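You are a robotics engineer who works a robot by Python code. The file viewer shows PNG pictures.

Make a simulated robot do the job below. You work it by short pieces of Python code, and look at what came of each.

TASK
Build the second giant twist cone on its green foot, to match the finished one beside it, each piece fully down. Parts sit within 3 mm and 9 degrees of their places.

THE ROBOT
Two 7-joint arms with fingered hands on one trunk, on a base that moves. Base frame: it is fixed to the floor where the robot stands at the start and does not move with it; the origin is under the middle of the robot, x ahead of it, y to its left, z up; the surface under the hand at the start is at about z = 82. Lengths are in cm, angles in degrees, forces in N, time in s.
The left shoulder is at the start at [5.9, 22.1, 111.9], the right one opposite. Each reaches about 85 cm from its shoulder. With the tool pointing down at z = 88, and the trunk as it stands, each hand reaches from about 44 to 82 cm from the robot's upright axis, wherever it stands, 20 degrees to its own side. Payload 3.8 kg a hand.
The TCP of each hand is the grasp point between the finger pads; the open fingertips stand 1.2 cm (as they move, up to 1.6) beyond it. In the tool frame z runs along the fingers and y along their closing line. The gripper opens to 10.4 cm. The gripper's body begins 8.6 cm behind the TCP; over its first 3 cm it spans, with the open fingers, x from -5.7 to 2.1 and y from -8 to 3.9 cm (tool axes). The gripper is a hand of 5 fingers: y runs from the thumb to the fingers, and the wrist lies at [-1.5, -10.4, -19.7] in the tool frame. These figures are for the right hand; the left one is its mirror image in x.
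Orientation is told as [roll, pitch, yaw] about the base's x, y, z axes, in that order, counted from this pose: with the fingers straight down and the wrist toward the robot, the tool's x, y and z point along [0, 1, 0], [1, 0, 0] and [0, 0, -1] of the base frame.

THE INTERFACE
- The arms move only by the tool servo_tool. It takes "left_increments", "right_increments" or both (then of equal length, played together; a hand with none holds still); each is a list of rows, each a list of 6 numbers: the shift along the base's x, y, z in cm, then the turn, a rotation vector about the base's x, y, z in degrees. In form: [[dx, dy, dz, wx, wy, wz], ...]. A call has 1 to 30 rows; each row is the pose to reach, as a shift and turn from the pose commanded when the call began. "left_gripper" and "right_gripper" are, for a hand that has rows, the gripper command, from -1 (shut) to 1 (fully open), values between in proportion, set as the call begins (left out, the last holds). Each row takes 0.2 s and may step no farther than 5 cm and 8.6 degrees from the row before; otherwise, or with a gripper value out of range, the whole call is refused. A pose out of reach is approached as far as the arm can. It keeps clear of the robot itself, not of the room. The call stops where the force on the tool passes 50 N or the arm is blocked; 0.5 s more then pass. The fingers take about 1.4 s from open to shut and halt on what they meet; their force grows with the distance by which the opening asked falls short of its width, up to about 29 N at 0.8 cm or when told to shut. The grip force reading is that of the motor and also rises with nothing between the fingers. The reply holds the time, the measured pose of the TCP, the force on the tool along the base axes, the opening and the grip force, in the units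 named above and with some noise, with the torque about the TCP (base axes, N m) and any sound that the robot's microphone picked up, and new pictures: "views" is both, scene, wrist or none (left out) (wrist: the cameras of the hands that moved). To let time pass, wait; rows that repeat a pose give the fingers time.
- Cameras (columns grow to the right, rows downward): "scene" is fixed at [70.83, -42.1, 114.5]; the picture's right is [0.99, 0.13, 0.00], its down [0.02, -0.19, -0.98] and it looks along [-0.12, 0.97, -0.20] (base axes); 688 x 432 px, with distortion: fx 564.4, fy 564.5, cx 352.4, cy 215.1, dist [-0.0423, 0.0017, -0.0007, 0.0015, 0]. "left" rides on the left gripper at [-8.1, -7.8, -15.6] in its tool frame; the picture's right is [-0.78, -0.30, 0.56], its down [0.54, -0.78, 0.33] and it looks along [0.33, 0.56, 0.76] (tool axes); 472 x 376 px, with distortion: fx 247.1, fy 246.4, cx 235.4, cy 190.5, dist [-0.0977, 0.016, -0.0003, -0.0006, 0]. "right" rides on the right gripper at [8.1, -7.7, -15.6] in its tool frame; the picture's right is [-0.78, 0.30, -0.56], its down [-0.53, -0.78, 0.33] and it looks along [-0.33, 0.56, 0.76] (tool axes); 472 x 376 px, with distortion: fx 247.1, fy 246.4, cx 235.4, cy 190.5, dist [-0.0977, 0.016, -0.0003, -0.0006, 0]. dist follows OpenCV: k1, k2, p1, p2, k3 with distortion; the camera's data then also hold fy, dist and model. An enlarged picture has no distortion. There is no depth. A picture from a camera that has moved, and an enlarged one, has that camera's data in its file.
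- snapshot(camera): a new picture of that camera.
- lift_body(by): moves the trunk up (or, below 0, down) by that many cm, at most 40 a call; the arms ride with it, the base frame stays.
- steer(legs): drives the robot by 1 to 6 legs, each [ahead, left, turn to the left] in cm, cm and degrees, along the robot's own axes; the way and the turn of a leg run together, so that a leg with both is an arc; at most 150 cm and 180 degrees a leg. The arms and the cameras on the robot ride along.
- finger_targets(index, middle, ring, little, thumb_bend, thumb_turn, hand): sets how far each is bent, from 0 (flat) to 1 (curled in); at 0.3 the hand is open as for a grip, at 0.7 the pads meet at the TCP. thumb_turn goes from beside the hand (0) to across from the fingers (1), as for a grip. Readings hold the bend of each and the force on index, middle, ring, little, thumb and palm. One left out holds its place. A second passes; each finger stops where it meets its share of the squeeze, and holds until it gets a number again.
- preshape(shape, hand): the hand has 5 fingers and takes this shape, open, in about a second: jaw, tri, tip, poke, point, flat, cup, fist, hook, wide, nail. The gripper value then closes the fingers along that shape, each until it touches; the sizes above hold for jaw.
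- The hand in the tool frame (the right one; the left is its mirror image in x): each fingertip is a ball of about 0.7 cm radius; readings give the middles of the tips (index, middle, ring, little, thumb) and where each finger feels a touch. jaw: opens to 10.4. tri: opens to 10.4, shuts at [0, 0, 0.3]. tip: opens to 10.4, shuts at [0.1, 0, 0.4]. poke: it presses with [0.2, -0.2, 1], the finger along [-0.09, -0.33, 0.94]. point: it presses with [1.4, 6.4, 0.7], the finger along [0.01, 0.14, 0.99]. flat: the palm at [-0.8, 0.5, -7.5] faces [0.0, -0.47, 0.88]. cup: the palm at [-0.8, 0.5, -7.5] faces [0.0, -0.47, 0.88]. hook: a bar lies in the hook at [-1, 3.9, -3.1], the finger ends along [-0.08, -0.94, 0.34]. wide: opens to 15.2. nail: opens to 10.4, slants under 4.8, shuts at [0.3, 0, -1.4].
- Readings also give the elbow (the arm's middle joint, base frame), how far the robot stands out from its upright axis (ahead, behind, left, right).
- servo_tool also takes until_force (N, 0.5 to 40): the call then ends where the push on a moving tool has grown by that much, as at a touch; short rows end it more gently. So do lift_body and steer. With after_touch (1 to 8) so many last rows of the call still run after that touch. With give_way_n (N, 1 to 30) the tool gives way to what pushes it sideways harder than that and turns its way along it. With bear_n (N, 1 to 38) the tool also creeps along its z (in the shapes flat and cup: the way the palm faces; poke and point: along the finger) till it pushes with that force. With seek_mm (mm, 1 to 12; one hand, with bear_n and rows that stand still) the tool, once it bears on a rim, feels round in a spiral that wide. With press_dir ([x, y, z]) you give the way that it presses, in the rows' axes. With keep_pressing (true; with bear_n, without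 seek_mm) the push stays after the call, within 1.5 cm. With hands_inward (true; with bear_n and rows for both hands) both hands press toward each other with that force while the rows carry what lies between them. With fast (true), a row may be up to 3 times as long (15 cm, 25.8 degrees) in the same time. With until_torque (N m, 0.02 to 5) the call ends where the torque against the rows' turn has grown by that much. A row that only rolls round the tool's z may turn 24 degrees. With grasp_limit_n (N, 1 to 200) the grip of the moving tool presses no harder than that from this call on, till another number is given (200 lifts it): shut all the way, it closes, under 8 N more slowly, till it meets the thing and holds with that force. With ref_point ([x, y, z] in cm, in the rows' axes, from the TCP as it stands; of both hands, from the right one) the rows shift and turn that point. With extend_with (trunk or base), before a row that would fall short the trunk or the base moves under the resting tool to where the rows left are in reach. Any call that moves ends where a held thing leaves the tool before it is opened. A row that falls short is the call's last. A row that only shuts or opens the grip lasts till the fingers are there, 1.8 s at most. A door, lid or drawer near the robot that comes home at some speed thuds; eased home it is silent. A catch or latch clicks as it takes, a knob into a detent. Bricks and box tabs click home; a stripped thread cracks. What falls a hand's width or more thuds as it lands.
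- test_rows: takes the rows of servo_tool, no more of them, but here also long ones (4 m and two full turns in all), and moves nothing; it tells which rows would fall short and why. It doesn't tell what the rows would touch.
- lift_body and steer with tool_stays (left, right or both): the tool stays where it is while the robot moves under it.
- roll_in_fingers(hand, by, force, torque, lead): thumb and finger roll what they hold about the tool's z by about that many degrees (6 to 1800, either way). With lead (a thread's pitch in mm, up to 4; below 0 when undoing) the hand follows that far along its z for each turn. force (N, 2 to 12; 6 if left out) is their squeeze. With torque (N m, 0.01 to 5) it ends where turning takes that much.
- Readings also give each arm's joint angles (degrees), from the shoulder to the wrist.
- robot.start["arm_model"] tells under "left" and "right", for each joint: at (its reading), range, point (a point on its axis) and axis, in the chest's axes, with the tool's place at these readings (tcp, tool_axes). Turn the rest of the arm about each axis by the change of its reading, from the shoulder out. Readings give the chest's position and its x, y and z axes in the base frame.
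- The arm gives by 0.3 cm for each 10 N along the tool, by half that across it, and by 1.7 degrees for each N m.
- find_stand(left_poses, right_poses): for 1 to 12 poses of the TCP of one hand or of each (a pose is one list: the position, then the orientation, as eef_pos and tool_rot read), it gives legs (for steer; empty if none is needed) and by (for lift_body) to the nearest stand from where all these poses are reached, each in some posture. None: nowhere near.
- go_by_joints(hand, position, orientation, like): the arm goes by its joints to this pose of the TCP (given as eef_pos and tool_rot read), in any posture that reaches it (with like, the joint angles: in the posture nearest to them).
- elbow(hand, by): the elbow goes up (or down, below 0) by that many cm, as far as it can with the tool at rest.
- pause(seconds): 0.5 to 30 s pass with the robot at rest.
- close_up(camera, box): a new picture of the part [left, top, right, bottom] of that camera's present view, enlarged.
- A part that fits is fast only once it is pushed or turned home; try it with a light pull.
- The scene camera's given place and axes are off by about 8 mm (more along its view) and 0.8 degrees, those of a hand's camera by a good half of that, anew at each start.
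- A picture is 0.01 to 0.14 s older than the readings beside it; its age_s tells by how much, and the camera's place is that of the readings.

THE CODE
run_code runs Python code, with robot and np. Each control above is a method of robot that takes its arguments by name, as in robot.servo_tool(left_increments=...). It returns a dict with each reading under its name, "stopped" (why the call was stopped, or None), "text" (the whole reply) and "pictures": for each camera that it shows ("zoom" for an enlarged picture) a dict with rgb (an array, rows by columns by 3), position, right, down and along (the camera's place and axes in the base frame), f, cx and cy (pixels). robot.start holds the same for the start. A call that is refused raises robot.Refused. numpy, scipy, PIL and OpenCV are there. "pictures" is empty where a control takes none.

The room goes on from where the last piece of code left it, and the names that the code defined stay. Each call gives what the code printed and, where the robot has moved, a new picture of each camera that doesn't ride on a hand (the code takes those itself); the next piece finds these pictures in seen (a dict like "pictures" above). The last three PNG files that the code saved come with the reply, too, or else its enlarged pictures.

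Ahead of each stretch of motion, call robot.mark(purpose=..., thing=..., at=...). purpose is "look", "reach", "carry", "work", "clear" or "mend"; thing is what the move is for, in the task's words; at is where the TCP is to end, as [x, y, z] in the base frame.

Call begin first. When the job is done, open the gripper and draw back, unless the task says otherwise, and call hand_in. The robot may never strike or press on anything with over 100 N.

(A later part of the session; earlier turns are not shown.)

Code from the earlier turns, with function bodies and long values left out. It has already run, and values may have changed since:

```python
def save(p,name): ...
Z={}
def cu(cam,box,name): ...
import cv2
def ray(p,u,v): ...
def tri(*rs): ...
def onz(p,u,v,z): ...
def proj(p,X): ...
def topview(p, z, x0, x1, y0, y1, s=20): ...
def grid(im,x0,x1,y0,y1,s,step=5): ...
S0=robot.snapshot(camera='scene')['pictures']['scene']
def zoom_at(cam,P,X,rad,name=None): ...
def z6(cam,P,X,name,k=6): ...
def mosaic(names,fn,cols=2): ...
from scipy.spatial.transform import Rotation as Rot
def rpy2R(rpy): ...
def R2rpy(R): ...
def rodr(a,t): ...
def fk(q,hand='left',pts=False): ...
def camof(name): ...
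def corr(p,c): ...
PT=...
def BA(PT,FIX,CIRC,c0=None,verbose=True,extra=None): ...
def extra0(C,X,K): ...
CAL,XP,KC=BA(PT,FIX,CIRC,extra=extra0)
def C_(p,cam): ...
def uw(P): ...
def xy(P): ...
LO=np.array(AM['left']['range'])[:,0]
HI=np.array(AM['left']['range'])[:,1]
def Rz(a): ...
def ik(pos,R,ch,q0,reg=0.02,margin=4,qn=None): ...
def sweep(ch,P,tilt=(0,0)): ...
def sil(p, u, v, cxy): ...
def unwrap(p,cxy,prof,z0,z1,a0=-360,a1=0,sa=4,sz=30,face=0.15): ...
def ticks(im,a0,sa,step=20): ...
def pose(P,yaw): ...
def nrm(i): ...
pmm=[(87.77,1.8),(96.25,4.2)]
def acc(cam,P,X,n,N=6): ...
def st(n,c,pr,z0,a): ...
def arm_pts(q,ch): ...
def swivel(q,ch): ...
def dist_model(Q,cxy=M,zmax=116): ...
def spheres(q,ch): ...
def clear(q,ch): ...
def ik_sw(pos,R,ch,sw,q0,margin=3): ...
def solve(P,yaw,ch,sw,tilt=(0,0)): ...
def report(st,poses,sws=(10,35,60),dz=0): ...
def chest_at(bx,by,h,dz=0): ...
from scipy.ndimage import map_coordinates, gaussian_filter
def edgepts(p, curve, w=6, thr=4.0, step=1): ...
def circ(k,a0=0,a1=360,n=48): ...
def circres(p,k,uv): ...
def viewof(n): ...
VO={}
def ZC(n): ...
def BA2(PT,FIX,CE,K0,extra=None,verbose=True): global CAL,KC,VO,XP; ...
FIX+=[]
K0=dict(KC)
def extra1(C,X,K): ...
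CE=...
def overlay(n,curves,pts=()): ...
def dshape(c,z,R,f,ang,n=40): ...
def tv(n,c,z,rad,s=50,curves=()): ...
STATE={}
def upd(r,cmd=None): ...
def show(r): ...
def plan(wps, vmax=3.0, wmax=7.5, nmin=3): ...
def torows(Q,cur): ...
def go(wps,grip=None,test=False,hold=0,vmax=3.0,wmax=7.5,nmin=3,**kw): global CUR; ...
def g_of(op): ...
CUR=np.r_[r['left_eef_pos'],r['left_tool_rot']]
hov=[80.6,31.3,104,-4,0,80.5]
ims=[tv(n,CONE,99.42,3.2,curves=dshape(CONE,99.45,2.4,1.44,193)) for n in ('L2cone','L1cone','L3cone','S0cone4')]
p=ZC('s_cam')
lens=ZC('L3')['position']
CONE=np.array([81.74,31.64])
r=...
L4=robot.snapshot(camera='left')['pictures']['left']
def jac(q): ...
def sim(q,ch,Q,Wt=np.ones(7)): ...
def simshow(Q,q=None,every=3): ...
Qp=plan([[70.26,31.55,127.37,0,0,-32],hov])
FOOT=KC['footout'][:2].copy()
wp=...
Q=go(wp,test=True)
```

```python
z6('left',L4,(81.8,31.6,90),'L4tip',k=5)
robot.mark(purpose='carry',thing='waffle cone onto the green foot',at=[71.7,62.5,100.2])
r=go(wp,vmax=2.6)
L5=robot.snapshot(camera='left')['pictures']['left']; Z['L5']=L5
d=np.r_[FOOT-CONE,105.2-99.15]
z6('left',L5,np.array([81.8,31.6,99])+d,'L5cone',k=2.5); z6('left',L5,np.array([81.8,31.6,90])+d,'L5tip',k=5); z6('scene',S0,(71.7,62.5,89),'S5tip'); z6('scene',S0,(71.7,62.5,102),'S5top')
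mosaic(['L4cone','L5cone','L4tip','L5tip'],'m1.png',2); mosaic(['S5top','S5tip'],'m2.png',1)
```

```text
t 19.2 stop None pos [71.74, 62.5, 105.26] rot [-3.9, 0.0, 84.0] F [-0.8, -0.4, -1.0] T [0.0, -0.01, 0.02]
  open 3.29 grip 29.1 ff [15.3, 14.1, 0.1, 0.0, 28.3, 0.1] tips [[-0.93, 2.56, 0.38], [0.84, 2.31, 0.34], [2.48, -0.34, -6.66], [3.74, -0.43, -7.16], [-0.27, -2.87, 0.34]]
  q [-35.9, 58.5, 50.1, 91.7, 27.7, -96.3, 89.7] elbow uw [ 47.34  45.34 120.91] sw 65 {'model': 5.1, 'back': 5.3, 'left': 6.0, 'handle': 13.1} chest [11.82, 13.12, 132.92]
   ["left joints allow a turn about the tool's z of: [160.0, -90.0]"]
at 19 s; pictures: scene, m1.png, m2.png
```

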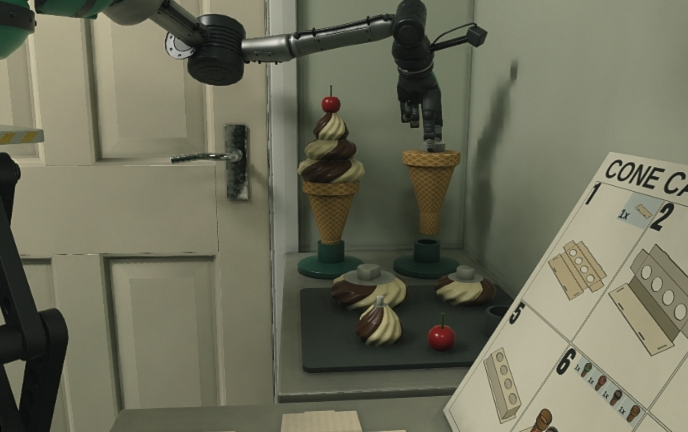

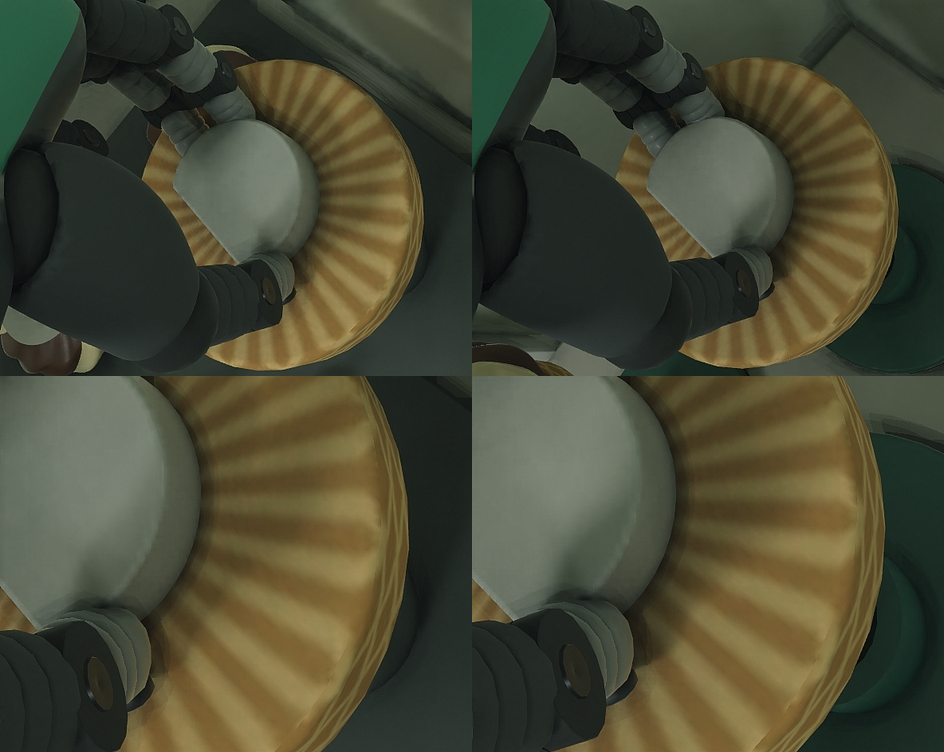

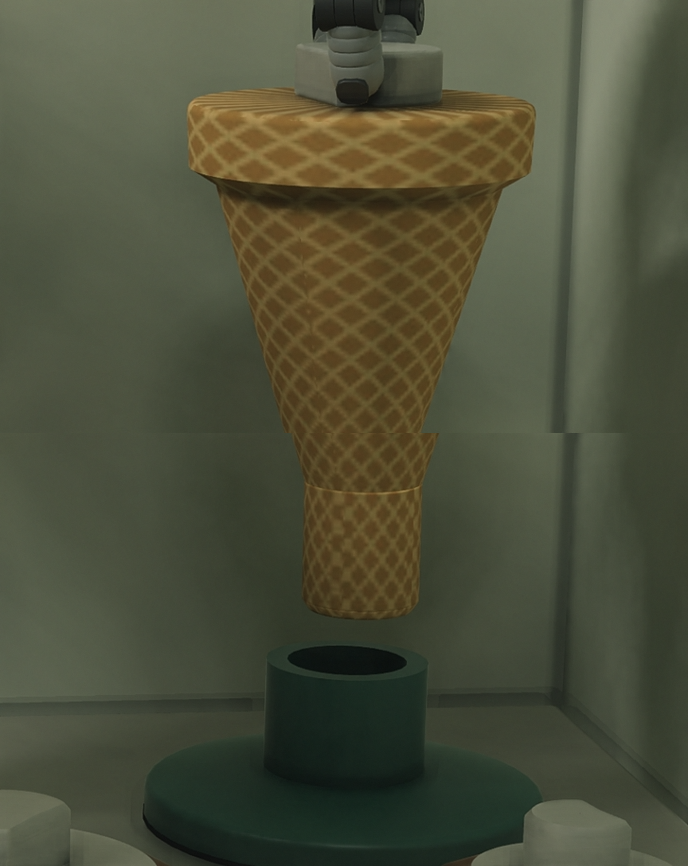

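```python
def edges_row(n,v,u0,u1,half=2):
    img=gaussian_filter(Z[n]['rgb'].astype(float),(0.7,0.7,0))[v-half:v+half+1].mean(0); g=np.linalg.norm(np.gradient(img,axis=0),axis=1)
    out=[]
    for u in (u0,u1):
        s=slice(u-7,u+8); j=g[s].argmax()+u-7; w=g[j-1:j+2]; out.append(j+0.5*(w[0]-w[2])/(w[0]-2*w[1]+w[2]-1e-9))
    return out
def axis_off(n,v,u0,u1,c):
    a,b=edges_row(n,v,u0,u1); (r0,z0),(r1,z1)=sil(ZC(n),a,v,c),sil(ZC(n),b,v,c); return round((r0+r1)/2,3),round((r1-r0)/2,3),round((z0+z1)/2,2)
for n,v,a,b in [('S5top',125,188,535),('S5top',155,189,533),('S5top',250,237,482),('S5top',400,279,434),('S5tip',70,304,423),('S5tip',120,304,421),('S5tip',160,303,420),('S5tip',260,266,427),('S5tip',320,265,425)]:
    print(n,v,axis_off(n,v,a,b,FOOT))
print('tip bottom',onz(ZC('S5tip'),361,186,89), sil(ZC('S5tip'),361,186,FOOT-[0,1.6]),sil(ZC('S5tip'),361,59,FOOT-[0,1.8]),sil(ZC('S5tip'),304,52,FOOT))
# cone in hand camera: shift between the two pictures
def reg(n0,n1,box):
    a=Z[n0];b=Z[n1]; g0=cv2.cvtColor(a['rgb'],cv2.COLOR_RGB2GRAY).astype(np.float32); g1=cv2.cvtColor(b['rgb'],cv2.COLOR_RGB2GRAY).astype(np.float32)
    print('intr',a['f'],a['cx'],a['cy'],b['f'],b['cx'],b['cy'])
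    for (u,v) in box:
        t=g0[v-18:v+19,u-18:u+19]; m=cv2.matchTemplate(g1[v-30:v+31,u-30:u+31],t,cv2.TM_CCOEFF_NORMED); j=np.unravel_index(m.argmax(),m.shape); print((u,v),j[1]-12,j[0]-12,round(float(m.max()),2))
reg('L4cone','L5cone',[(180,185),(300,85),(400,200),(370,310),(280,340),(330,200)])
z6('left',L5,(71.7,62.5,86),'L5foot',k=6)
cs=[circ(KC['footout']),circ(KC['footin']),circ(np.r_[FOOT,82.9,6.2])]
ims=[np.clip(overlay('L5foot',cs)*1.6,0,255).astype(np.uint8),tv('L5cone',FOOT,105.6,3.2,curves=dshape(FOOT,99.45,2.35,1.38,196.6)),tv('L4cone',CONE,99.47,3.2,curves=dshape(CONE,99.45,2.35,1.38,193))]
mosaic(ims,'m1.png',3)
```

```text
S5top 125 (0.261, 5.087, 103.26)
S5top 155 (0.253, 5.05, 102.36)
S5top 250 (0.247, 3.714, 99.47)
S5top 400 (0.336, 2.246, 94.85)
S5tip 70 (0.324, 1.76, 92.26)
S5tip 120 (0.299, 1.712, 90.69)
S5tip 160 (0.348, 1.764, 89.43)
S5tip 260 (0.003, 2.45, 86.23)
S5tip 320 (0.01, 2.467, 84.3)
tip bottom [72.1  60.79 89.  ] (0.3717751557467489, 88.98426944525247) (0.23049751990113274, 92.96412319177466) (-1.4864576005515524, 92.76168002907599)
intr 593.0 225.1 70.4 591.0 222.6 69.6
(180, 185) 3 3 0.77
(300, 85) -4 -4 0.91
(400, 200) 2 -11 0.93
(370, 310) 9 -10 0.9
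(280, 340) 9 -10 0.95
(330, 200) 4 -8 0.96
at 19 s; pictures: m1.png
```

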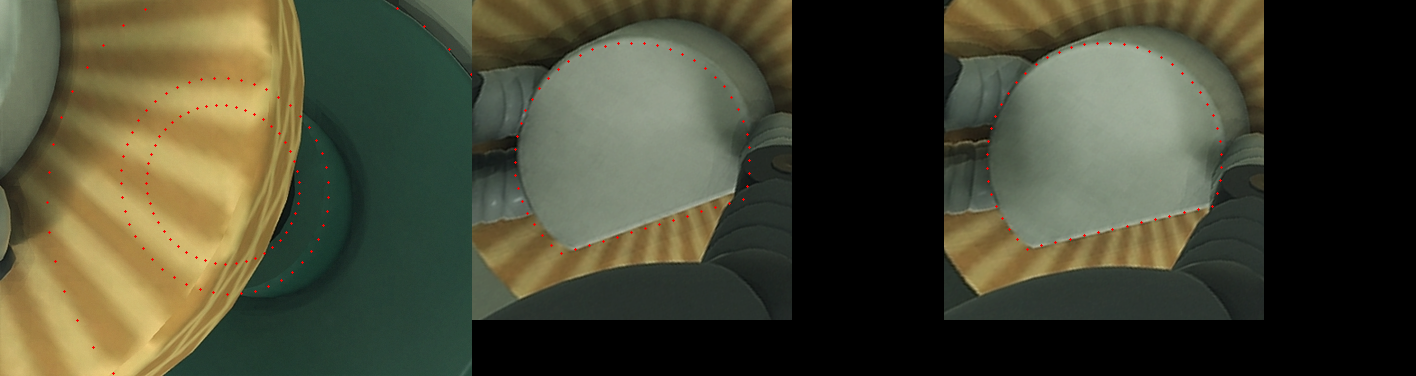

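```python
tx,ty=FOOT[0]-0.32,FOOT[1]+0.03
r=go([[tx,ty,104.1,-4,0,81],[tx,ty,102,-4,0,81],[tx,ty,99.95,-4,0,81]],vmax=0.6,until_force=6)
z6('scene',S0,(71.7,62.5,89),'S6tip'); z6('scene',S0,(71.7,62.5,97),'S6top')
mosaic(['S6top','S6tip'],'m2.png',1)
```

```text
t 22.0 stop None pos [71.4, 62.52, 100.21] rot [-3.8, -0.1, 81.1] F [0.6, 0.3, 2.8] T [-0.03, -0.02, -0.04]
  open 3.24 grip 29.1 ff [14.3, 17.2, 0.1, 0.0, 29.5, 0.1] tips [[-0.74, 2.57, 0.36], [0.86, 2.37, 0.36], [2.48, -0.34, -6.66], [3.74, -0.43, -7.16], [0.06, -2.89, 0.28]]
  q [-36.3, 55.6, 44.7, 90.0, 26.1, -88.5, 90.7] elbow uw [ 46.21  45.25 119.95] sw 68 {'model': 2.6, 'back': 6.2, 'left': 6.0, 'handle': 12.1} chest [11.73, 13.11, 132.98]
   ["left joints allow a turn about the tool's z of: [150.0, -90.0]"]
at 22 s; pictures: scene, m2.png
```

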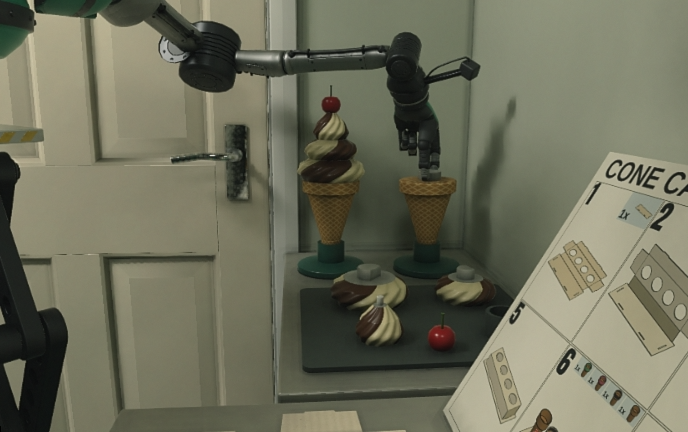

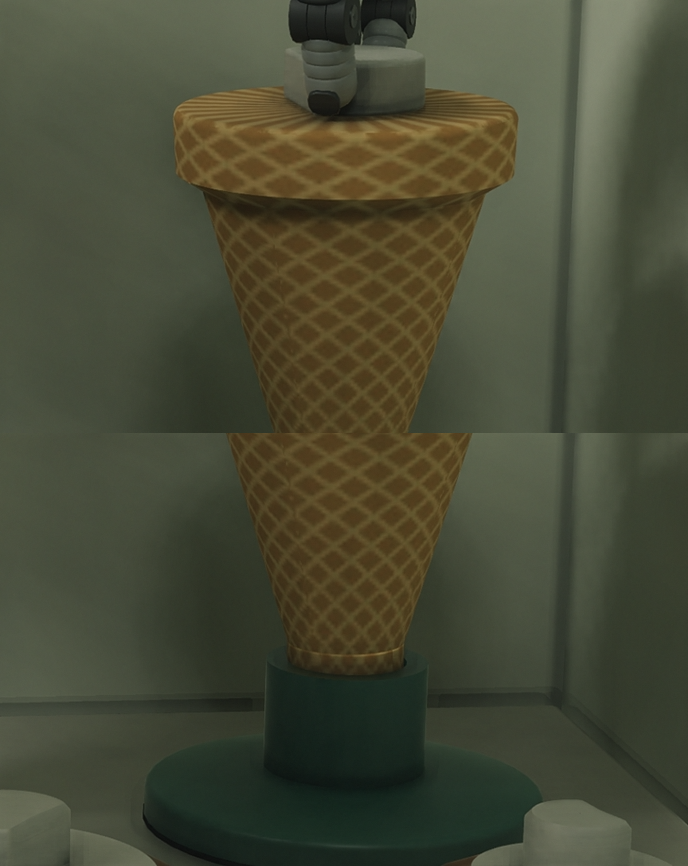

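```python
L6=robot.snapshot(camera='left')['pictures']['left']; Z['L6']=L6
z6('left',L6,(71.7,62.5,100.5),'L6cone',k=3)
z6('scene',S0,(71.7,62.5,93),'S6cone')
M=XP['mcherry'][:2].copy()
a=unwrap(ZC('S0mcone'),M,pmm,86.5,99,-160,-10,sa=4,sz=40); b=unwrap(ZC('S6cone'),FOOT-[0.1,0],pmm,86.5,99,-160,-10,sa=4,sz=40)
mosaic([ticks(np.clip(a*1.5,0,255).astype(np.uint8),-160,4),ticks(np.clip(b*1.5,0,255).astype(np.uint8),-160,4),tv('L6cone',FOOT,100.5,3.2,s=70,curves=dshape(FOOT,99.45,2.35,1.38,196.6))],'m1.png',2)
for n,v,a,b in [('S6top',125,174,518),('S6top',160,176,515),('S6top',300,240,443),('S6tip',225,289,403),('S6tip',300,265,425)]: print(n,v,axis_off(n,v,a,b,FOOT))
for n,v,a,b in [('S0mcone',30,185,521),('S0mcone',200,250,459),('S0mcone',338,295,412),('S0mcone',400,273,434)]: print(n,v,axis_off(n,v,a,b,M))
```

```text
S6top 125 (-0.285, 5.165, 98.36)
S6top 160 (-0.245, 5.102, 97.29)
S6top 300 (-0.144, 3.284, 92.93)
S6tip 225 (-0.058, 1.782, 87.34)
S6tip 300 (0.0, 2.461, 84.94)
S0mcone 30 (-0.001, 5.104, 97.2)
S0mcone 200 (0.045, 3.028, 91.93)
S0mcone 338 (-0.011, 1.797, 87.58)
S0mcone 400 (0.011, 2.45, 85.61)
at 22 s; pictures: m1.png
```

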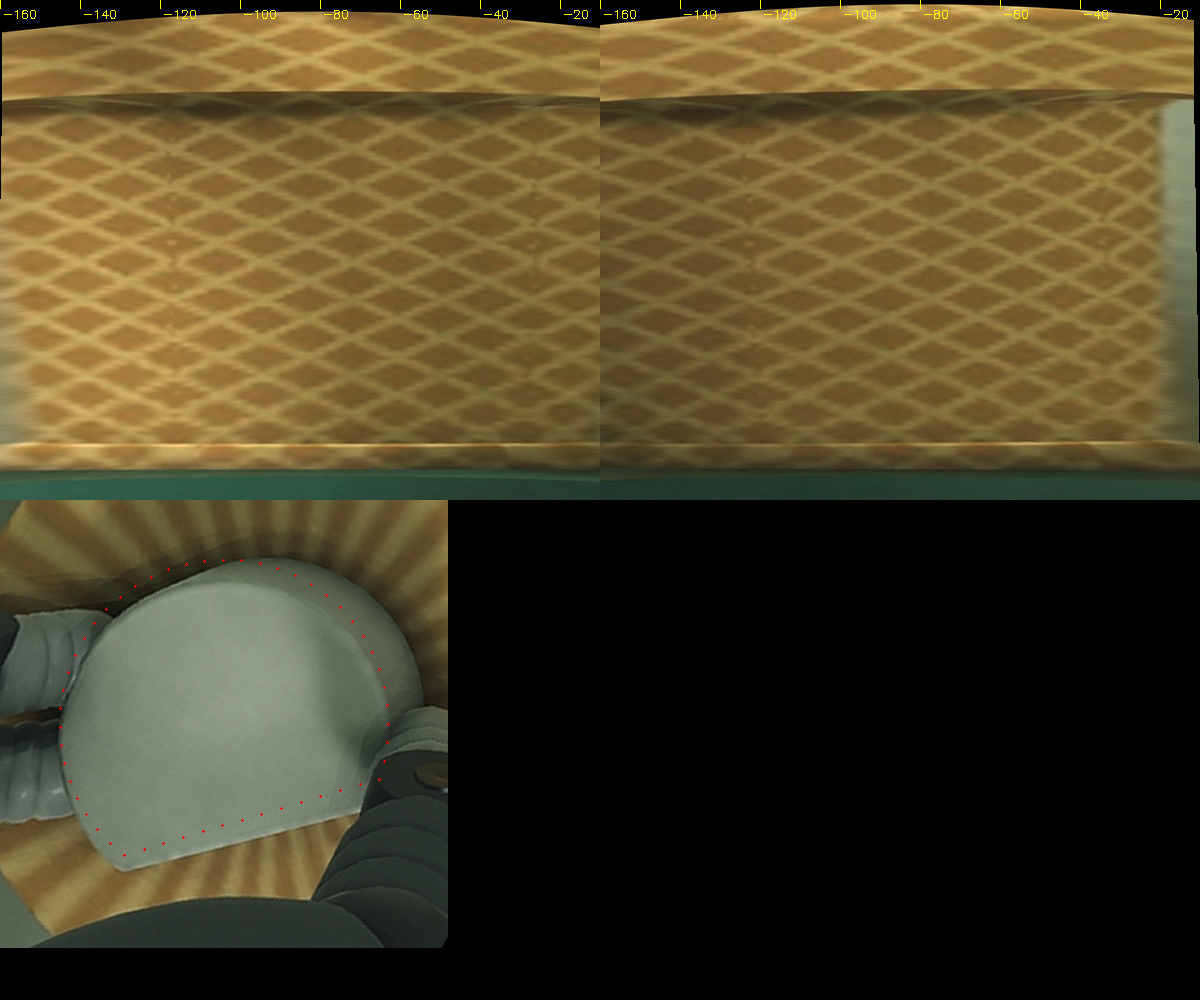

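```python
r=go([[FOOT[0]-0.03,FOOT[1]+0.03,100.05,-4,0,83.5]],nmin=2,hold=0)
L7=robot.snapshot(camera='left')['pictures']['left']; Z['L7']=L7
z6('left',L7,(71.7,62.5,100.5),'L7cone',k=3)
mosaic([tv('L7cone',FOOT,100.5,3.2,s=70,curves=dshape(FOOT,99.45,2.35,1.38,196.6))],'m1.png',1)
z6('scene',S0,(71.7,62.5,97),'S6top')
for n,v,a,b in [('S6top',125,182,526),('S6top',160,184,523),('S6top',300,244,447)]: print(n,v,axis_off(n,v,a,b,FOOT))
```

```text
t 22.8 stop None pos [71.67, 62.51, 100.18] rot [-3.8, -0.2, 83.4] F [0.1, 0.1, 1.9] T [0.01, -0.02, -0.01]
  open 3.24 grip 28.3 ff [14.2, 17.5, 0.0, 0.0, 29.5, 0.0] tips [[-0.74, 2.57, 0.36], [0.86, 2.37, 0.36], [2.48, -0.34, -6.66], [3.74, -0.43, -7.16], [0.06, -2.89, 0.28]]
  q [-34.8, 56.6, 43.2, 88.9, 26.0, -89.9, 92.8] elbow uw [ 46.59  45.2  119.93] sw 68 {'model': 2.7, 'back': 5.6, 'left': 6.3, 'handle': 12.3} chest [11.74, 13.11, 132.97]
   ["left joints allow a turn about the tool's z of: [150.0, -80.0]"]
S6top 125 (-0.077, 5.16, 98.36)
S6top 160 (-0.052, 5.092, 97.29)
S6top 300 (-0.038, 3.267, 92.94)
at 23 s; pictures: scene, m1.png
```

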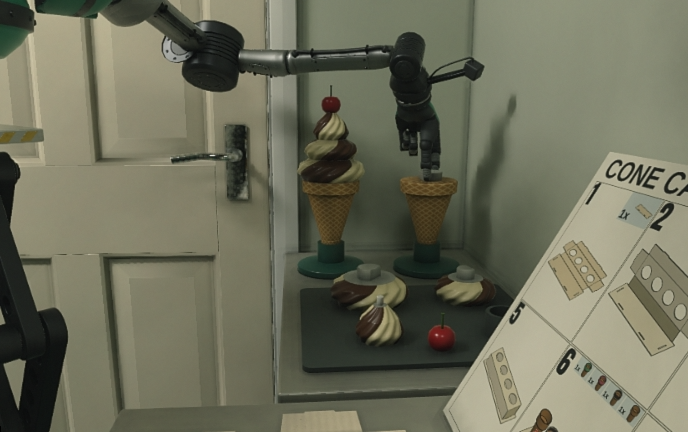

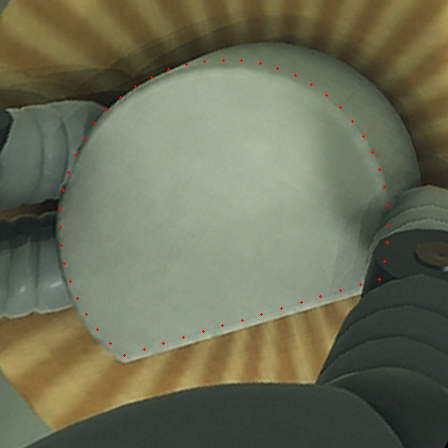

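```python
robot.mark(purpose='clear',thing='waffle cone',at=[71.7,62.4,104.5])
r=robot.servo_tool(left_increments=[[0,0,0,0,0,0]],left_gripper=g_of(6.6)); upd(r); show(r)
BIG=KC['bigdisc'].copy(); print(BIG)
ch=STATE['ch']
for lean in (0,-4):
  for yaw in (-142,-150):
    for sw in (40,60,80,100):
        q,e=solve(uw(np.r_[BIG[:2],88.0]),yaw,ch,sw,tilt=(lean,0))
        print(lean,yaw,round(e,2),'sw',round(swivel(q,ch)),q.round().astype(int).tolist(),{k:round(float(v),1) for k,v in clear(q,ch).items()})
```

```text
t 24.4 stop None pos [71.69, 62.49, 100.14] rot [-3.8, -0.2, 83.4] F [0.0, -0.6, 0.2] T [-0.02, 0.01, -0.03]
  open 6.72 grip 0.1 ff [0.1, 0.0, 0.1, 0.0, 0.0, 0.0] tips [[-0.85, 3.98, 0.39], [0.99, 3.94, 0.42], [2.5, -0.63, -5.73], [3.71, -0.82, -6.34], [0.0, -4.11, 0.33]]
  q [-34.8, 56.6, 43.2, 88.9, 26.0, -89.8, 92.8] elbow uw [ 46.59  45.2  119.93] sw 68 {'model': 2.7, 'back': 5.5, 'left': 6.3, 'handle': 12.2} chest [11.75, 13.13, 132.97]
   ["left joints allow a turn about the tool's z of: [150.0, -80.0]"]
[62.98 41.93 86.68  3.99]
0 -142 0.0 sw 41 [-3, 39, 29, 70, 65, -112, -126] {'model': 2.3, 'back': 11.4, 'left': 15.9, 'handle': 12.5}
0 -142 0.0 sw 60 [-10, 49, 19, 70, 82, -102, -123] {'model': 2.3, 'back': 11.4, 'left': 12.4, 'handle': 11.5}
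0 -142 0.0 sw 80 [-15, 61, 7, 70, 98, -91, -123] {'model': 2.3, 'back': 11.4, 'left': 10.2, 'handle': 13.4}
0 -142 0.0 sw 100 [-14, 73, -10, 70, 115, -81, -126] {'model': 2.3, 'back': 11.4, 'left': 9.7, 'handle': 17.5}
0 -150 0.01 sw 47 [-3, 43, 23, 69, 67, -112, -131] {'model': 3.6, 'back': 10.7, 'left': 15.3, 'handle': 12.5}
0 -150 0.0 sw 60 [-7, 50, 16, 69, 79, -105, -129] {'model': 3.6, 'back': 10.7, 'left': 13.1, 'handle': 12.1}
0 -150 0.0 sw 80 [-10, 62, 2, 69, 96, -95, -129] {'model': 3.0, 'back': 10.7, 'left': 11.0, 'handle': 14.0}
0 -150 0.0 sw 100 [-6, 74, -18, 69, 113, -84, -131] {'model': 3.6, 'back': 10.7, 'left': 10.6, 'handle': 18.0}
-4 -142 0.01 sw 44 [-2, 42, 25, 68, 66, -112, -123] {'model': 3.6, 'back': 10.5, 'left': 15.9, 'handle': 12.8}
-4 -142 0.0 sw 60 [-6, 50, 15, 68, 80, -104, -121] {'model': 3.6, 'back': 10.5, 'left': 13.2, 'handle': 12.3}
-4 -142 0.0 sw 80 [-9, 62, 2, 68, 97, -94, -121] {'model': 2.9, 'back': 10.5, 'left': 11.2, 'handle': 14.1}
-4 -142 0.0 sw 100 [-5, 73, -19, 68, 114, -84, -123] {'model': 3.5, 'back': 10.5, 'left': 10.8, 'handle': 18.0}
-4 -150 0.02 sw 50 [-1, 45, 18, 67, 69, -112, -128] {'model': 4.8, 'back': 10.0, 'left': 15.5, 'handle': 13.0}
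-4 -150 0.0 sw 60 [-3, 51, 12, 67, 78, -107, -127] {'model': 4.4, 'back': 10.0, 'left': 13.9, 'handle': 12.9}
-4 -150 0.0 sw 80 [-5, 62, -3, 67, 95, -97, -126] {'model': 3.7, 'back': 10.0, 'left': 11.9, 'handle': 14.7}
-4 -150 0.0 sw 100 [3, 73, -27, 67, 112, -87, -129] {'model': 4.2, 'back': 10.0, 'left': 11.6, 'handle': 18.5}
at 24 s; pictures: scene
```

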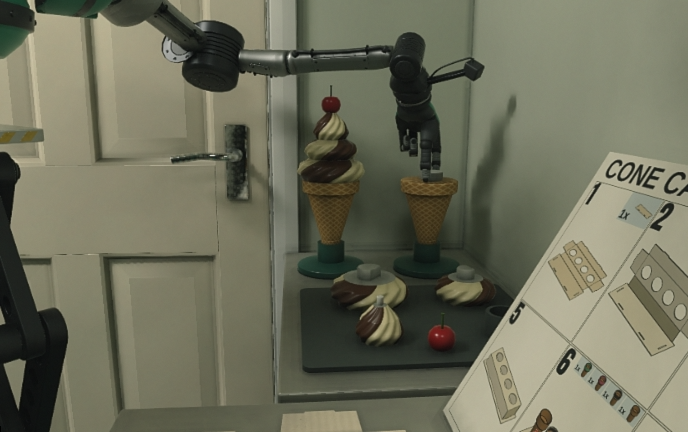

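```python
def W(u,w,z,yaw,roll=-4,pitch=0): return np.r_[xy((u,w,z)),roll,pitch,yaw+13.5]
bu=uw(BIG[:3]); print(bu)
wp=[np.r_[CUR[:2],103.5,CUR[3:]],W(80,35,105,35),W(73,24,101,-50),W(71,23,96,-115),W(bu[0],bu[1],91.3,-145)]
Q=go(wp,test=True,wmax=8); qe=simshow(Q)
```

```text
[71.03 26.07 86.68]
37 rows: left hand would fall short: row 25, 26, 27, 28 (row 25: joint 7 at its end (1 is at the shoulder); short by 0.1 cm and 30.0 degrees; another posture of the arm reaches the last pose; with extend_with the robot looks for a place from which the rows are in reach)
left fingertips at the last pose, as now bent (base frame): [[59.7, 39.6, 91.1], [61.0, 38.4, 91.0], [65.6, 40.5, 96.9], [66.6, 39.8, 97.4], [65.7, 45.0, 91.1]]
0 [ 84.3  44.  101. ] 70 [-35, 57, 44, 89, 26, -91, 92] e 0.0 sw 67 {'model': 3.0, 'back': 5.5, 'left': 6.2, 'handle': 12.4}
3 [ 83.7  42.6 104.3] 65 [-37, 56, 50, 96, 27, -94, 88] e 0.0 sw 65 {'model': 4.9, 'back': 7.0, 'left': 5.7, 'handle': 12.4}
6 [ 80.7  36.4 105. ] 42 [-44, 49, 54, 111, 30, -87, 73] e 0.0 sw 65 {'model': 7.7, 'back': 11.2, 'left': 4.5, 'handle': 11.1}
9 [ 78.7  32.6 104.8] 22 [-49, 45, 56, 118, 36, -77, 58] e 0.0 sw 66 {'model': 8.5, 'back': 12.4, 'left': 3.7, 'handle': 10.7}
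12 [ 76.8  29.3 104.1] 2 [-52, 43, 57, 121, 44, -68, 41] e 0.0 sw 68 {'model': 9.2, 'back': 13.9, 'left': 3.1, 'handle': 10.9}
15 [ 75.1  26.6 103.1] -17 [-56, 43, 57, 121, 56, -59, 21] e 0.0 sw 71 {'model': 9.0, 'back': 14.9, 'left': 2.6, 'handle': 11.6}
18 [ 73.7  24.7 101.9] -36 [-58, 45, 57, 117, 72, -55, -3] e 0.0 sw 74 {'model': 7.7, 'back': 15.5, 'left': 2.3, 'handle': 12.5}
21 [ 72.8  23.9 100.7] -55 [-57, 48, 55, 111, 87, -57, -28] e 0.0 sw 76 {'model': 5.9, 'back': 16.2, 'left': 2.5, 'handle': 13.0}
24 [72.1 23.4 99.5] -75 [-54, 53, 51, 104, 99, -64, -51] e 0.0 sw 77 {'model': 4.3, 'back': 17.3, 'left': 3.2, 'handle': 13.3}
27 [71.5 23.1 98. ] -94 [-49, 59, 44, 96, 106, -71, -71] e 0.0 sw 81 {'model': 3.6, 'back': 16.4, 'left': 4.3, 'handle': 14.3}
30 [71.  23.  96.2] -113 [-43, 67, 33, 88, 112, -78, -89] e 0.0 sw 87 {'model': 3.7, 'back': 13.8, 'left': 6.0, 'handle': 16.0}
33 [70.9 24.3 93.6] -132 [-32, 77, 12, 79, 118, -81, -110] e 0.0 sw 98 {'model': 4.4, 'back': 11.5, 'left': 8.2, 'handle': 19.0}
36 [71.  26.1 91.3] -145 [-13, 75, -7, 73, 113, -88, -122] e 0.0 sw 98 {'model': 4.0, 'back': 10.3, 'left': 9.8, 'handle': 18.5}
at 24 s; pictures: scene
```

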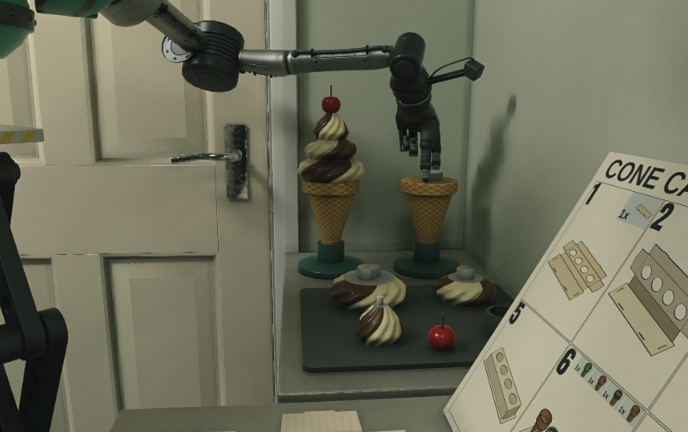

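```python
def torows(Q,cur):
    R0_=rpy2R(cur[3:]); rows=[]; prev=np.zeros(3)
    for q in Q:
        v=np.degrees(Rot.from_matrix(rpy2R(q[3:])@R0_.T).as_rotvec()); n=np.linalg.norm(v)
        if n>90:
            v2=v-v/n*360
            if np.linalg.norm(v2-prev)<np.linalg.norm(v-prev): v=v2
        prev=v; rows.append(list(map(float,np.r_[q[:3]-cur[:3],v])))
    return rows
wp=[np.r_[CUR[:2],103.5,CUR[3:]],W(84,32,104.5,45),W(83,19,101,-30),W(76,20,96,-105),W(bu[0],bu[1],91.3,-145)]
Q=go(wp,test=True,wmax=8); qe=simshow(Q)
```

```text
31 rows: every row is in reach
left fingertips at the last pose, as now bent (base frame): [[59.7, 39.6, 91.1], [61.0, 38.4, 91.0], [65.6, 40.5, 96.9], [66.6, 39.8, 97.4], [65.7, 45.0, 91.1]]
0 [ 84.3  44.  101.3] 70 [-35, 57, 45, 90, 26, -91, 92] e 0.0 sw 67 {'model': 3.1, 'back': 5.5, 'left': 6.2, 'handle': 12.4}
3 [ 84.2  39.7 104.2] 62 [-36, 58, 46, 97, 28, -94, 89] e 0.0 sw 67 {'model': 5.6, 'back': 7.0, 'left': 6.1, 'handle': 12.9}
6 [ 83.9  30.4 104.5] 39 [-36, 60, 42, 106, 32, -86, 80] e 0.0 sw 70 {'model': 8.0, 'back': 7.9, 'left': 6.1, 'handle': 13.4}
9 [ 83.5  24.8 103.6] 16 [-39, 60, 40, 109, 37, -74, 65] e 0.0 sw 72 {'model': 8.5, 'back': 7.4, 'left': 5.9, 'handle': 13.6}
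12 [ 83.2  20.6 102.2] -9 [-41, 62, 39, 107, 48, -59, 42] e 0.0 sw 75 {'model': 8.0, 'back': 7.4, 'left': 5.7, 'handle': 14.3}
15 [ 83.   19.  100.8] -33 [-44, 66, 39, 99, 71, -48, 8] e 0.0 sw 81 {'model': 6.9, 'back': 6.3, 'left': 5.8, 'handle': 15.9}
18 [81.6 18.9 99.4] -57 [-40, 68, 34, 91, 95, -51, -31] e 0.0 sw 83 {'model': 5.5, 'back': 7.4, 'left': 6.4, 'handle': 16.4}
21 [78.9 19.4 97.9] -81 [-32, 70, 26, 84, 109, -62, -61] e 0.0 sw 84 {'model': 4.6, 'back': 10.6, 'left': 7.5, 'handle': 16.6}
24 [76. 20. 96.] -105 [-23, 73, 12, 78, 115, -73, -85] e 0.0 sw 88 {'model': 4.6, 'back': 10.0, 'left': 8.8, 'handle': 17.6}
27 [73.1 22.9 93.4] -129 [-14, 73, 0, 74, 113, -84, -106] e 0.0 sw 90 {'model': 4.3, 'back': 9.6, 'left': 9.8, 'handle': 17.7}
30 [71.  26.1 91.3] -145 [-14, 73, -3, 73, 110, -90, -121] e 0.0 sw 94 {'model': 3.7, 'back': 10.3, 'left': 9.8, 'handle': 17.5}
at 24 s; pictures: scene
```

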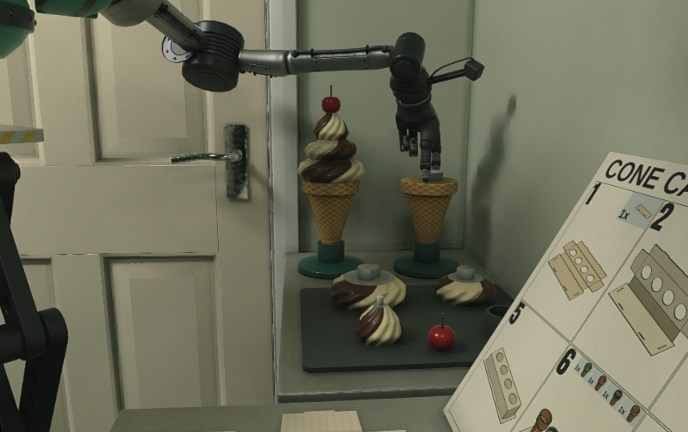

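```python
def run(Q,grip=None,**kw):
    global CUR
    a=dict(kw)
    if grip is not None: a['left_gripper']=grip
    r=robot.servo_tool(left_increments=torows(Q,CUR),**a); upd(r)
    if r['stopped']:
        rot=np.array(r['left_tool_rot']); rot[2]+=360*np.round((Q[-1][5]-rot[2])/360); CUR=np.r_[r['left_eef_pos'],rot]
    else: CUR=np.array(Q[-1],float).copy()
    show(r); return r
def minclear(Q):
    o=sim(STATE['q'],STATE['ch'],Q); c=[clear(q,STATE['ch']) for q,e in o]
    return {k:round(float(min(x[k] for x in c)),1) for k in c[0]}
robot.mark(purpose='reach',thing='big swirl',at=[float(BIG[0]),float(BIG[1]),88.0])
r=run(Q[:18],grip=g_of(6.2))
mc=minclear(Q[18:]); print(mc)
if not r['stopped'] and min(mc.values())>2:
    r=run(Q[18:])
    L8=robot.snapshot(camera='left')['pictures']['left']; Z['L8']=L8
    z6('left',L8,np.r_[BIG[:2],86.5],'L8big',k=3); z6('scene',S0,np.r_[BIG[:2],89],'S8big',k=5)
    cs=[circ(k) for k in KC.values()]
    mosaic([overlay('L8',cs),overlay('L8big',cs),overlay('S8big',cs)],'m1.png',2)
```

```text
t 28.4 stop None pos [75.52, 37.54, 100.03] rot [-4.1, -0.2, -36.0] F [-0.6, -1.4, 0.6] T [0.01, -0.02, 0.01]
  open 6.3 grip 0.0 ff [0.0, 0.0, 0.0, 0.0, 0.0, 0.1] tips [[-0.79, 3.78, 0.46], [0.83, 3.79, 0.42], [2.45, -0.61, -5.54], [3.57, -0.79, -6.19], [0.03, -3.89, 0.33]]
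  q [-39.4, 66.1, 36.0, 93.7, 86.9, -50.3, -19.1] elbow uw [ 49.33  44.95 123.51] sw 80 {'model': 5.6, 'back': 6.8, 'left': 6.2, 'handle': 15.4} chest [11.82, 13.15, 132.82]
   ["left joints allow a turn about the tool's z of: [140.0, -160.0]"]
{'model': 3.5, 'back': 7.4, 'left': 6.5, 'handle': 15.5}
t 31.4 stop None pos [62.85, 41.86, 91.53] rot [-3.7, 0.0, -131.5] F [0.2, 0.4, 0.1] T [-0.01, 0.0, -0.04]
  open 6.3 grip 0.0 ff [0.1, 0.0, 0.1, 0.1, 0.1, 0.0] tips [[-0.79, 3.78, 0.46], [0.83, 3.79, 0.42], [2.45, -0.61, -5.54], [3.57, -0.79, -6.19], [0.03, -3.89, 0.33]]
  q [-15.6, 71.3, 0.3, 73.4, 107.9, -90.8, -120.6] elbow uw [ 53.09  41.92 123.04] sw 91 {'model': 3.5, 'back': 10.5, 'left': 9.6, 'handle': 16.8} chest [11.76, 13.09, 132.89]
   ["left joints allow a turn about the tool's z of: [70.0, -220.0]"]
at 31 s; pictures: scene, m1.png
```

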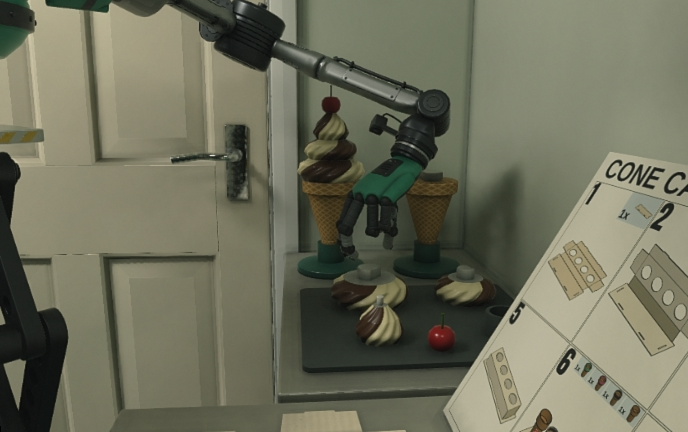

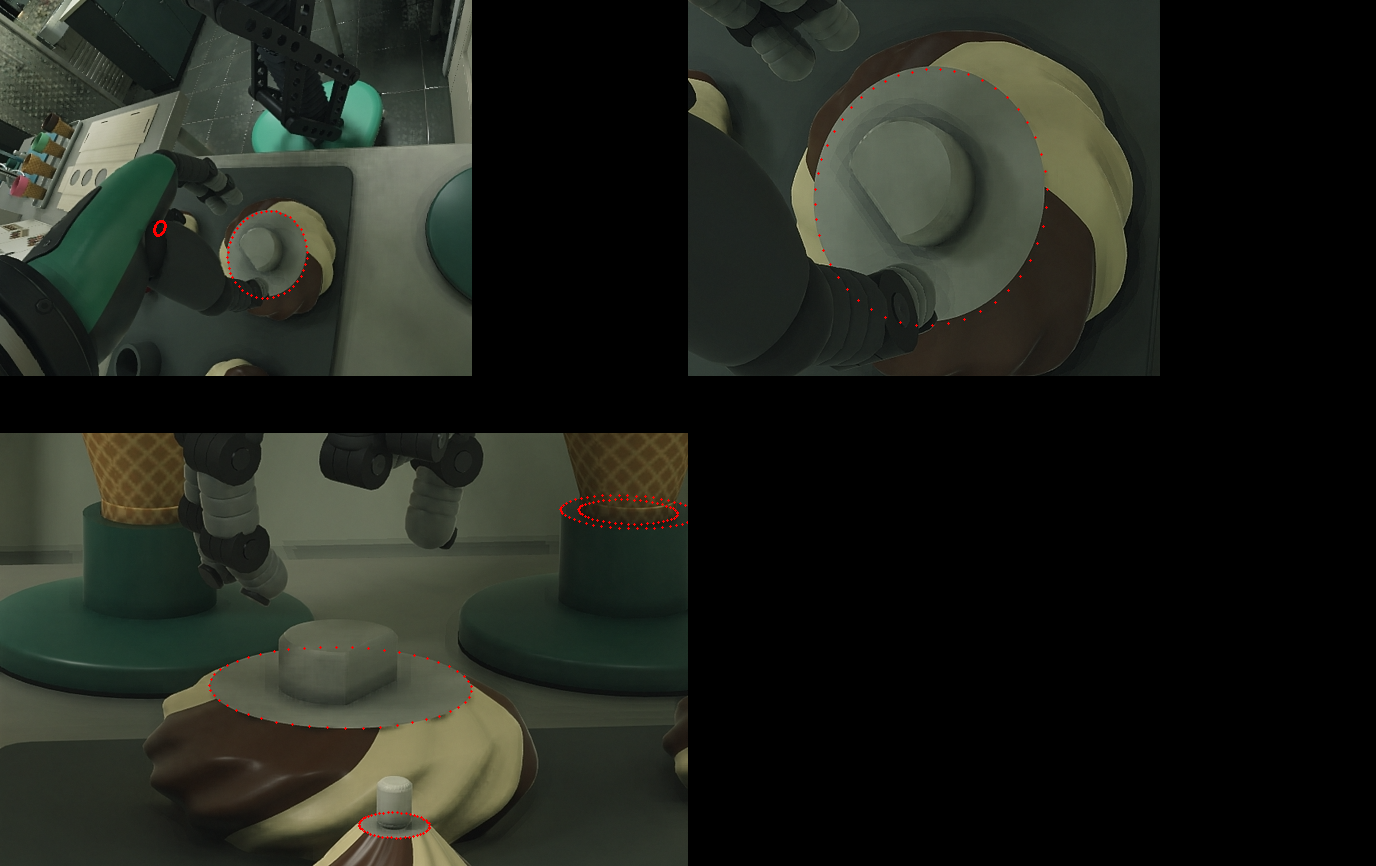

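```python
CE['bigdisc']['L8big']=edgepts(ZC('L8big'),circ(KC['bigdisc']),w=7,thr=3)
BA2(PT,FIX,CE,K0,extra1,verbose=False); K0.update(KC)
print(CAL,VO['L8'],{k:v for k,v in KC.items()})
BIG=KC['bigdisc'].copy()
r=go([[BIG[0],BIG[1],BIG[2]+1.28,-4,0,-131.5]],vmax=1.0,until_force=6)
if not r['stopped']:
    r=robot.servo_tool(left_increments=[[0,0,0,0,0,0]],left_gripper=-1,grasp_limit_n=16); upd(r); show(r)
L9=robot.snapshot(camera='left')['pictures']['left']; Z['L9']=L9
z6('left',L9,np.r_[BIG[:2],86.5],'L9big',k=2.5); z6('scene',S0,np.r_[BIG[:2],87],'S9big',k=5)
cs=[circ(k) for k in KC.values()]
mosaic([overlay('L9big',cs),overlay('S9big',cs)],'m1.png',2)
```

```text
{'scene': array([ 0.02,  0.73,  2.6 , -0.44,  0.06, -0.44]), 'left': array([-0.23, -0.39, -0.13, -0.23,  0.33,  0.35]), 'right': array([ 0.04,  0.22,  0.65, -0.28,  0.23,  0.04])} [ 0.01  0.02 -0.01 -0.03  0.02 -0.  ] {'bigdisc': array([62.95, 41.9 , 86.7 ,  3.99]), 'middisc': array([77.57, 45.06, 86.31,  2.7 ]), 'topdisc': array([65.66, 28.2 , 87.5 ,  0.9 ]), 'footout': array([71.69, 62.41, 87.31,  2.49]), 'footin': array([71.69, 62.41, 87.31,  1.83])}
t 33.4 stop None pos [62.99, 41.97, 88.04] rot [-3.8, -0.2, -131.7] F [0.6, -0.5, -0.3] T [-0.02, 0.0, 0.02]
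  open 6.3 grip 0.0 ff [0.1, 0.0, 0.1, 0.0, 0.1, 0.0] tips [[-0.79, 3.78, 0.46], [0.83, 3.79, 0.42], [2.45, -0.61, -5.54], [3.57, -0.79, -6.19], [0.03, -3.89, 0.33]]
  q [-7.6, 66.4, -6.2, 67.6, 102.8, -91.2, -123.6] elbow uw [ 52.72  40.54 120.21] sw 87 {'model': 3.1, 'back': 10.4, 'left': 11.1, 'handle': 15.5} chest [11.75, 13.09, 132.89]
   ["left joints allow a turn about the tool's z of: [70.0, -350.0]"]
t 35.6 stop None pos [62.99, 41.96, 88.06] rot [-3.8, -0.2, -131.7] F [0.4, 0.5, 0.9] T [-0.05, 0.02, -0.03]
  open 2.73 grip 16.0 ff [8.2, 9.0, 0.0, 0.0, 16.1, 0.0] tips [[-0.82, 2.04, 0.42], [0.79, 2.03, 0.37], [2.48, -0.77, -6.11], [3.55, -0.78, -6.74], [-0.14, -2.51, 0.28]]
  q [-7.6, 66.4, -6.2, 67.6, 102.9, -91.2, -123.6] elbow uw [ 52.72  40.54 120.21] sw 87 {'model': 3.1, 'back': 10.4, 'left': 11.1, 'handle': 15.5} chest [11.74, 13.09, 132.89]
   ["left joints allow a turn about the tool's z of: [70.0, -350.0]"]
at 36 s; pictures: scene, m1.png
```

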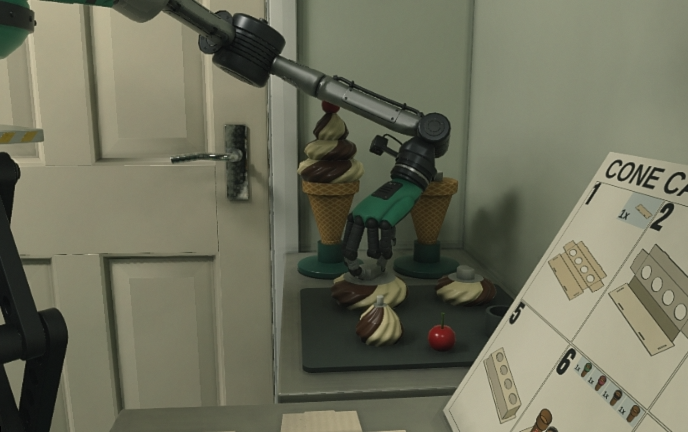

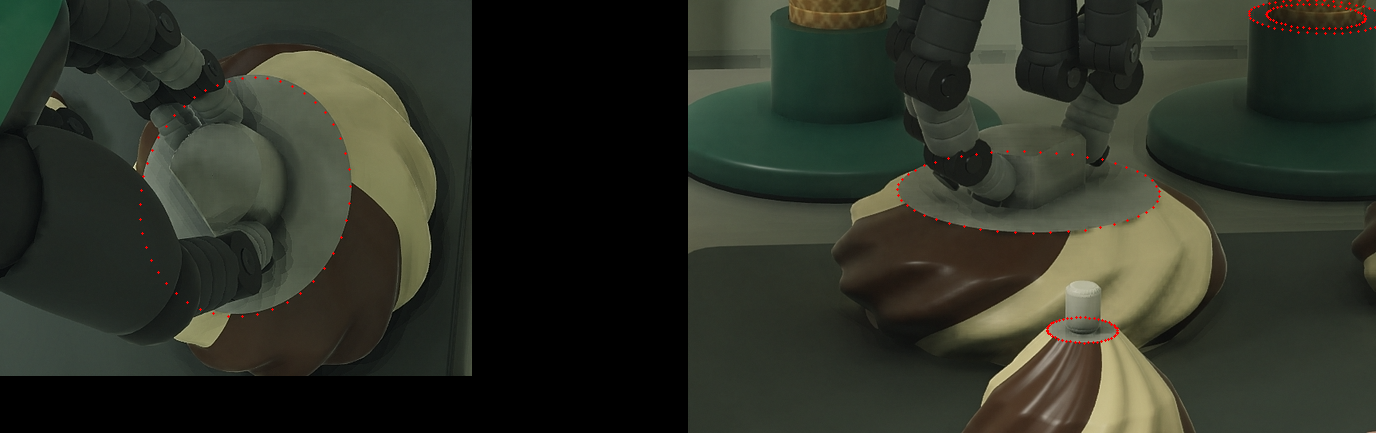

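```python
def Wt(u,w,z,yaw,tilt,roll=-4,pitch=0):
    R=Rot.from_rotvec(np.radians(-tilt)*np.array([1.,0,0])).as_matrix()@rpy2R([roll,pitch,yaw+13.5]); e=R2rpy(R); e[2]+=360*np.round((yaw+13.5-e[2])/360)
    return np.r_[xy((u,w,z)),e]
wp=[np.r_[CUR[:2],91.5,CUR[3:]],W(76,22,98,-105),W(83,19,103,-30),Wt(84,25,108,45,26)]
print(wp[-1])
Q=go(wp,test=True,wmax=8); qe=simshow(Q)
Q2=plan([wp[-1],W(84.3,37,108.3,72),W(84.3,44,106.8,77)]); simshow(Q2,qe)
```

```text
[ 75.84  43.92 108.   -18.3   21.95  55.71]
34 rows: every row is in reach
left fingertips at the last pose, as now bent (base frame): [[77.6, 44.9, 107.2], [76.3, 45.7, 106.7], [73.0, 47.4, 113.0], [72.0, 48.1, 113.3], [74.7, 41.8, 108.8]]
0 [71.  26.  88.9] -145 [-9, 68, -5, 69, 104, -91, -122] e 0.0 sw 88 {'model': 3.3, 'back': 10.3, 'left': 10.7, 'handle': 15.8}
3 [71.5 25.6 93.6] -141 [-20, 73, 5, 75, 111, -90, -116] e 0.0 sw 92 {'model': 4.0, 'back': 10.1, 'left': 9.2, 'handle': 17.7}
6 [74.3 23.2 96.7] -119 [-26, 73, 17, 77, 115, -83, -97] e 0.0 sw 88 {'model': 4.3, 'back': 9.6, 'left': 8.5, 'handle': 17.7}
9 [76.8 21.6 98.7] -98 [-32, 70, 28, 81, 112, -74, -77] e 0.0 sw 83 {'model': 4.4, 'back': 10.4, 'left': 7.5, 'handle': 16.7}
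12 [ 79.2  20.5 100.1] -79 [-36, 68, 34, 86, 106, -65, -58] e 0.0 sw 80 {'model': 4.7, 'back': 10.4, 'left': 6.8, 'handle': 16.0}
15 [ 81.3  19.7 101.2] -60 [-41, 67, 39, 91, 96, -55, -34] e 0.0 sw 80 {'model': 5.7, 'back': 7.7, 'left': 6.2, 'handle': 16.1}
18 [ 82.7  19.1 102.3] -41 [-45, 67, 42, 97, 81, -50, -5] e 0.0 sw 81 {'model': 7.0, 'back': 6.3, 'left': 5.7, 'handle': 16.5}
21 [ 83.   19.1 103.5] -23 [-46, 66, 44, 104, 62, -53, 26] e 0.0 sw 80 {'model': 8.4, 'back': 6.7, 'left': 5.5, 'handle': 16.3}
24 [ 83.2  19.9 104.7] -5 [-45, 68, 44, 106, 55, -63, 48] e 0.0 sw 79 {'model': 9.3, 'back': 7.3, 'left': 5.8, 'handle': 16.7}
27 [ 83.5  21.4 106. ] 13 [-42, 69, 45, 104, 55, -72, 64] e 0.0 sw 77 {'model': 9.5, 'back': 7.0, 'left': 6.1, 'handle': 16.9}
30 [ 83.8  23.4 107.2] 31 [-40, 67, 47, 101, 58, -79, 78] e 0.0 sw 73 {'model': 9.2, 'back': 7.2, 'left': 6.2, 'handle': 16.3}
33 [ 84.  25. 108.] 42 [-38, 64, 50, 100, 59, -83, 87] e 0.0 sw 69 {'model': 8.7, 'back': 7.8, 'left': 6.1, 'handle': 15.4}
0 [ 84.   25.5 108. ] 44 [-39, 65, 50, 101, 57, -84, 89] e 0.0 sw 70 {'model': 8.9, 'back': 7.9, 'left': 6.0, 'handle': 15.5}
3 [ 84.2  29.7 108.2] 59 [-43, 69, 49, 103, 46, -94, 101] e 0.0 sw 76 {'model': 10.0, 'back': 7.8, 'left': 6.1, 'handle': 17.4}
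6 [ 84.3  35.2 108.3] 70 [-45, 72, 49, 98, 41, -101, 106] e 0.0 sw 79 {'model': 9.8, 'back': 5.6, 'left': 6.3, 'handle': 18.4}
9 [ 84.3  41.6 107.5] 76 [-46, 67, 53, 92, 38, -100, 102] e 0.0 sw 76 {'model': 8.1, 'back': 4.4, 'left': 5.5, 'handle': 17.0}
11 [ 84.3  44.  106.8] 77 [-47, 66, 54, 90, 37, -98, 100] e 0.0 sw 75 {'model': 7.2, 'back': 4.2, 'left': 5.2, 'handle': 16.5}
at 36 s; pictures: scene
```

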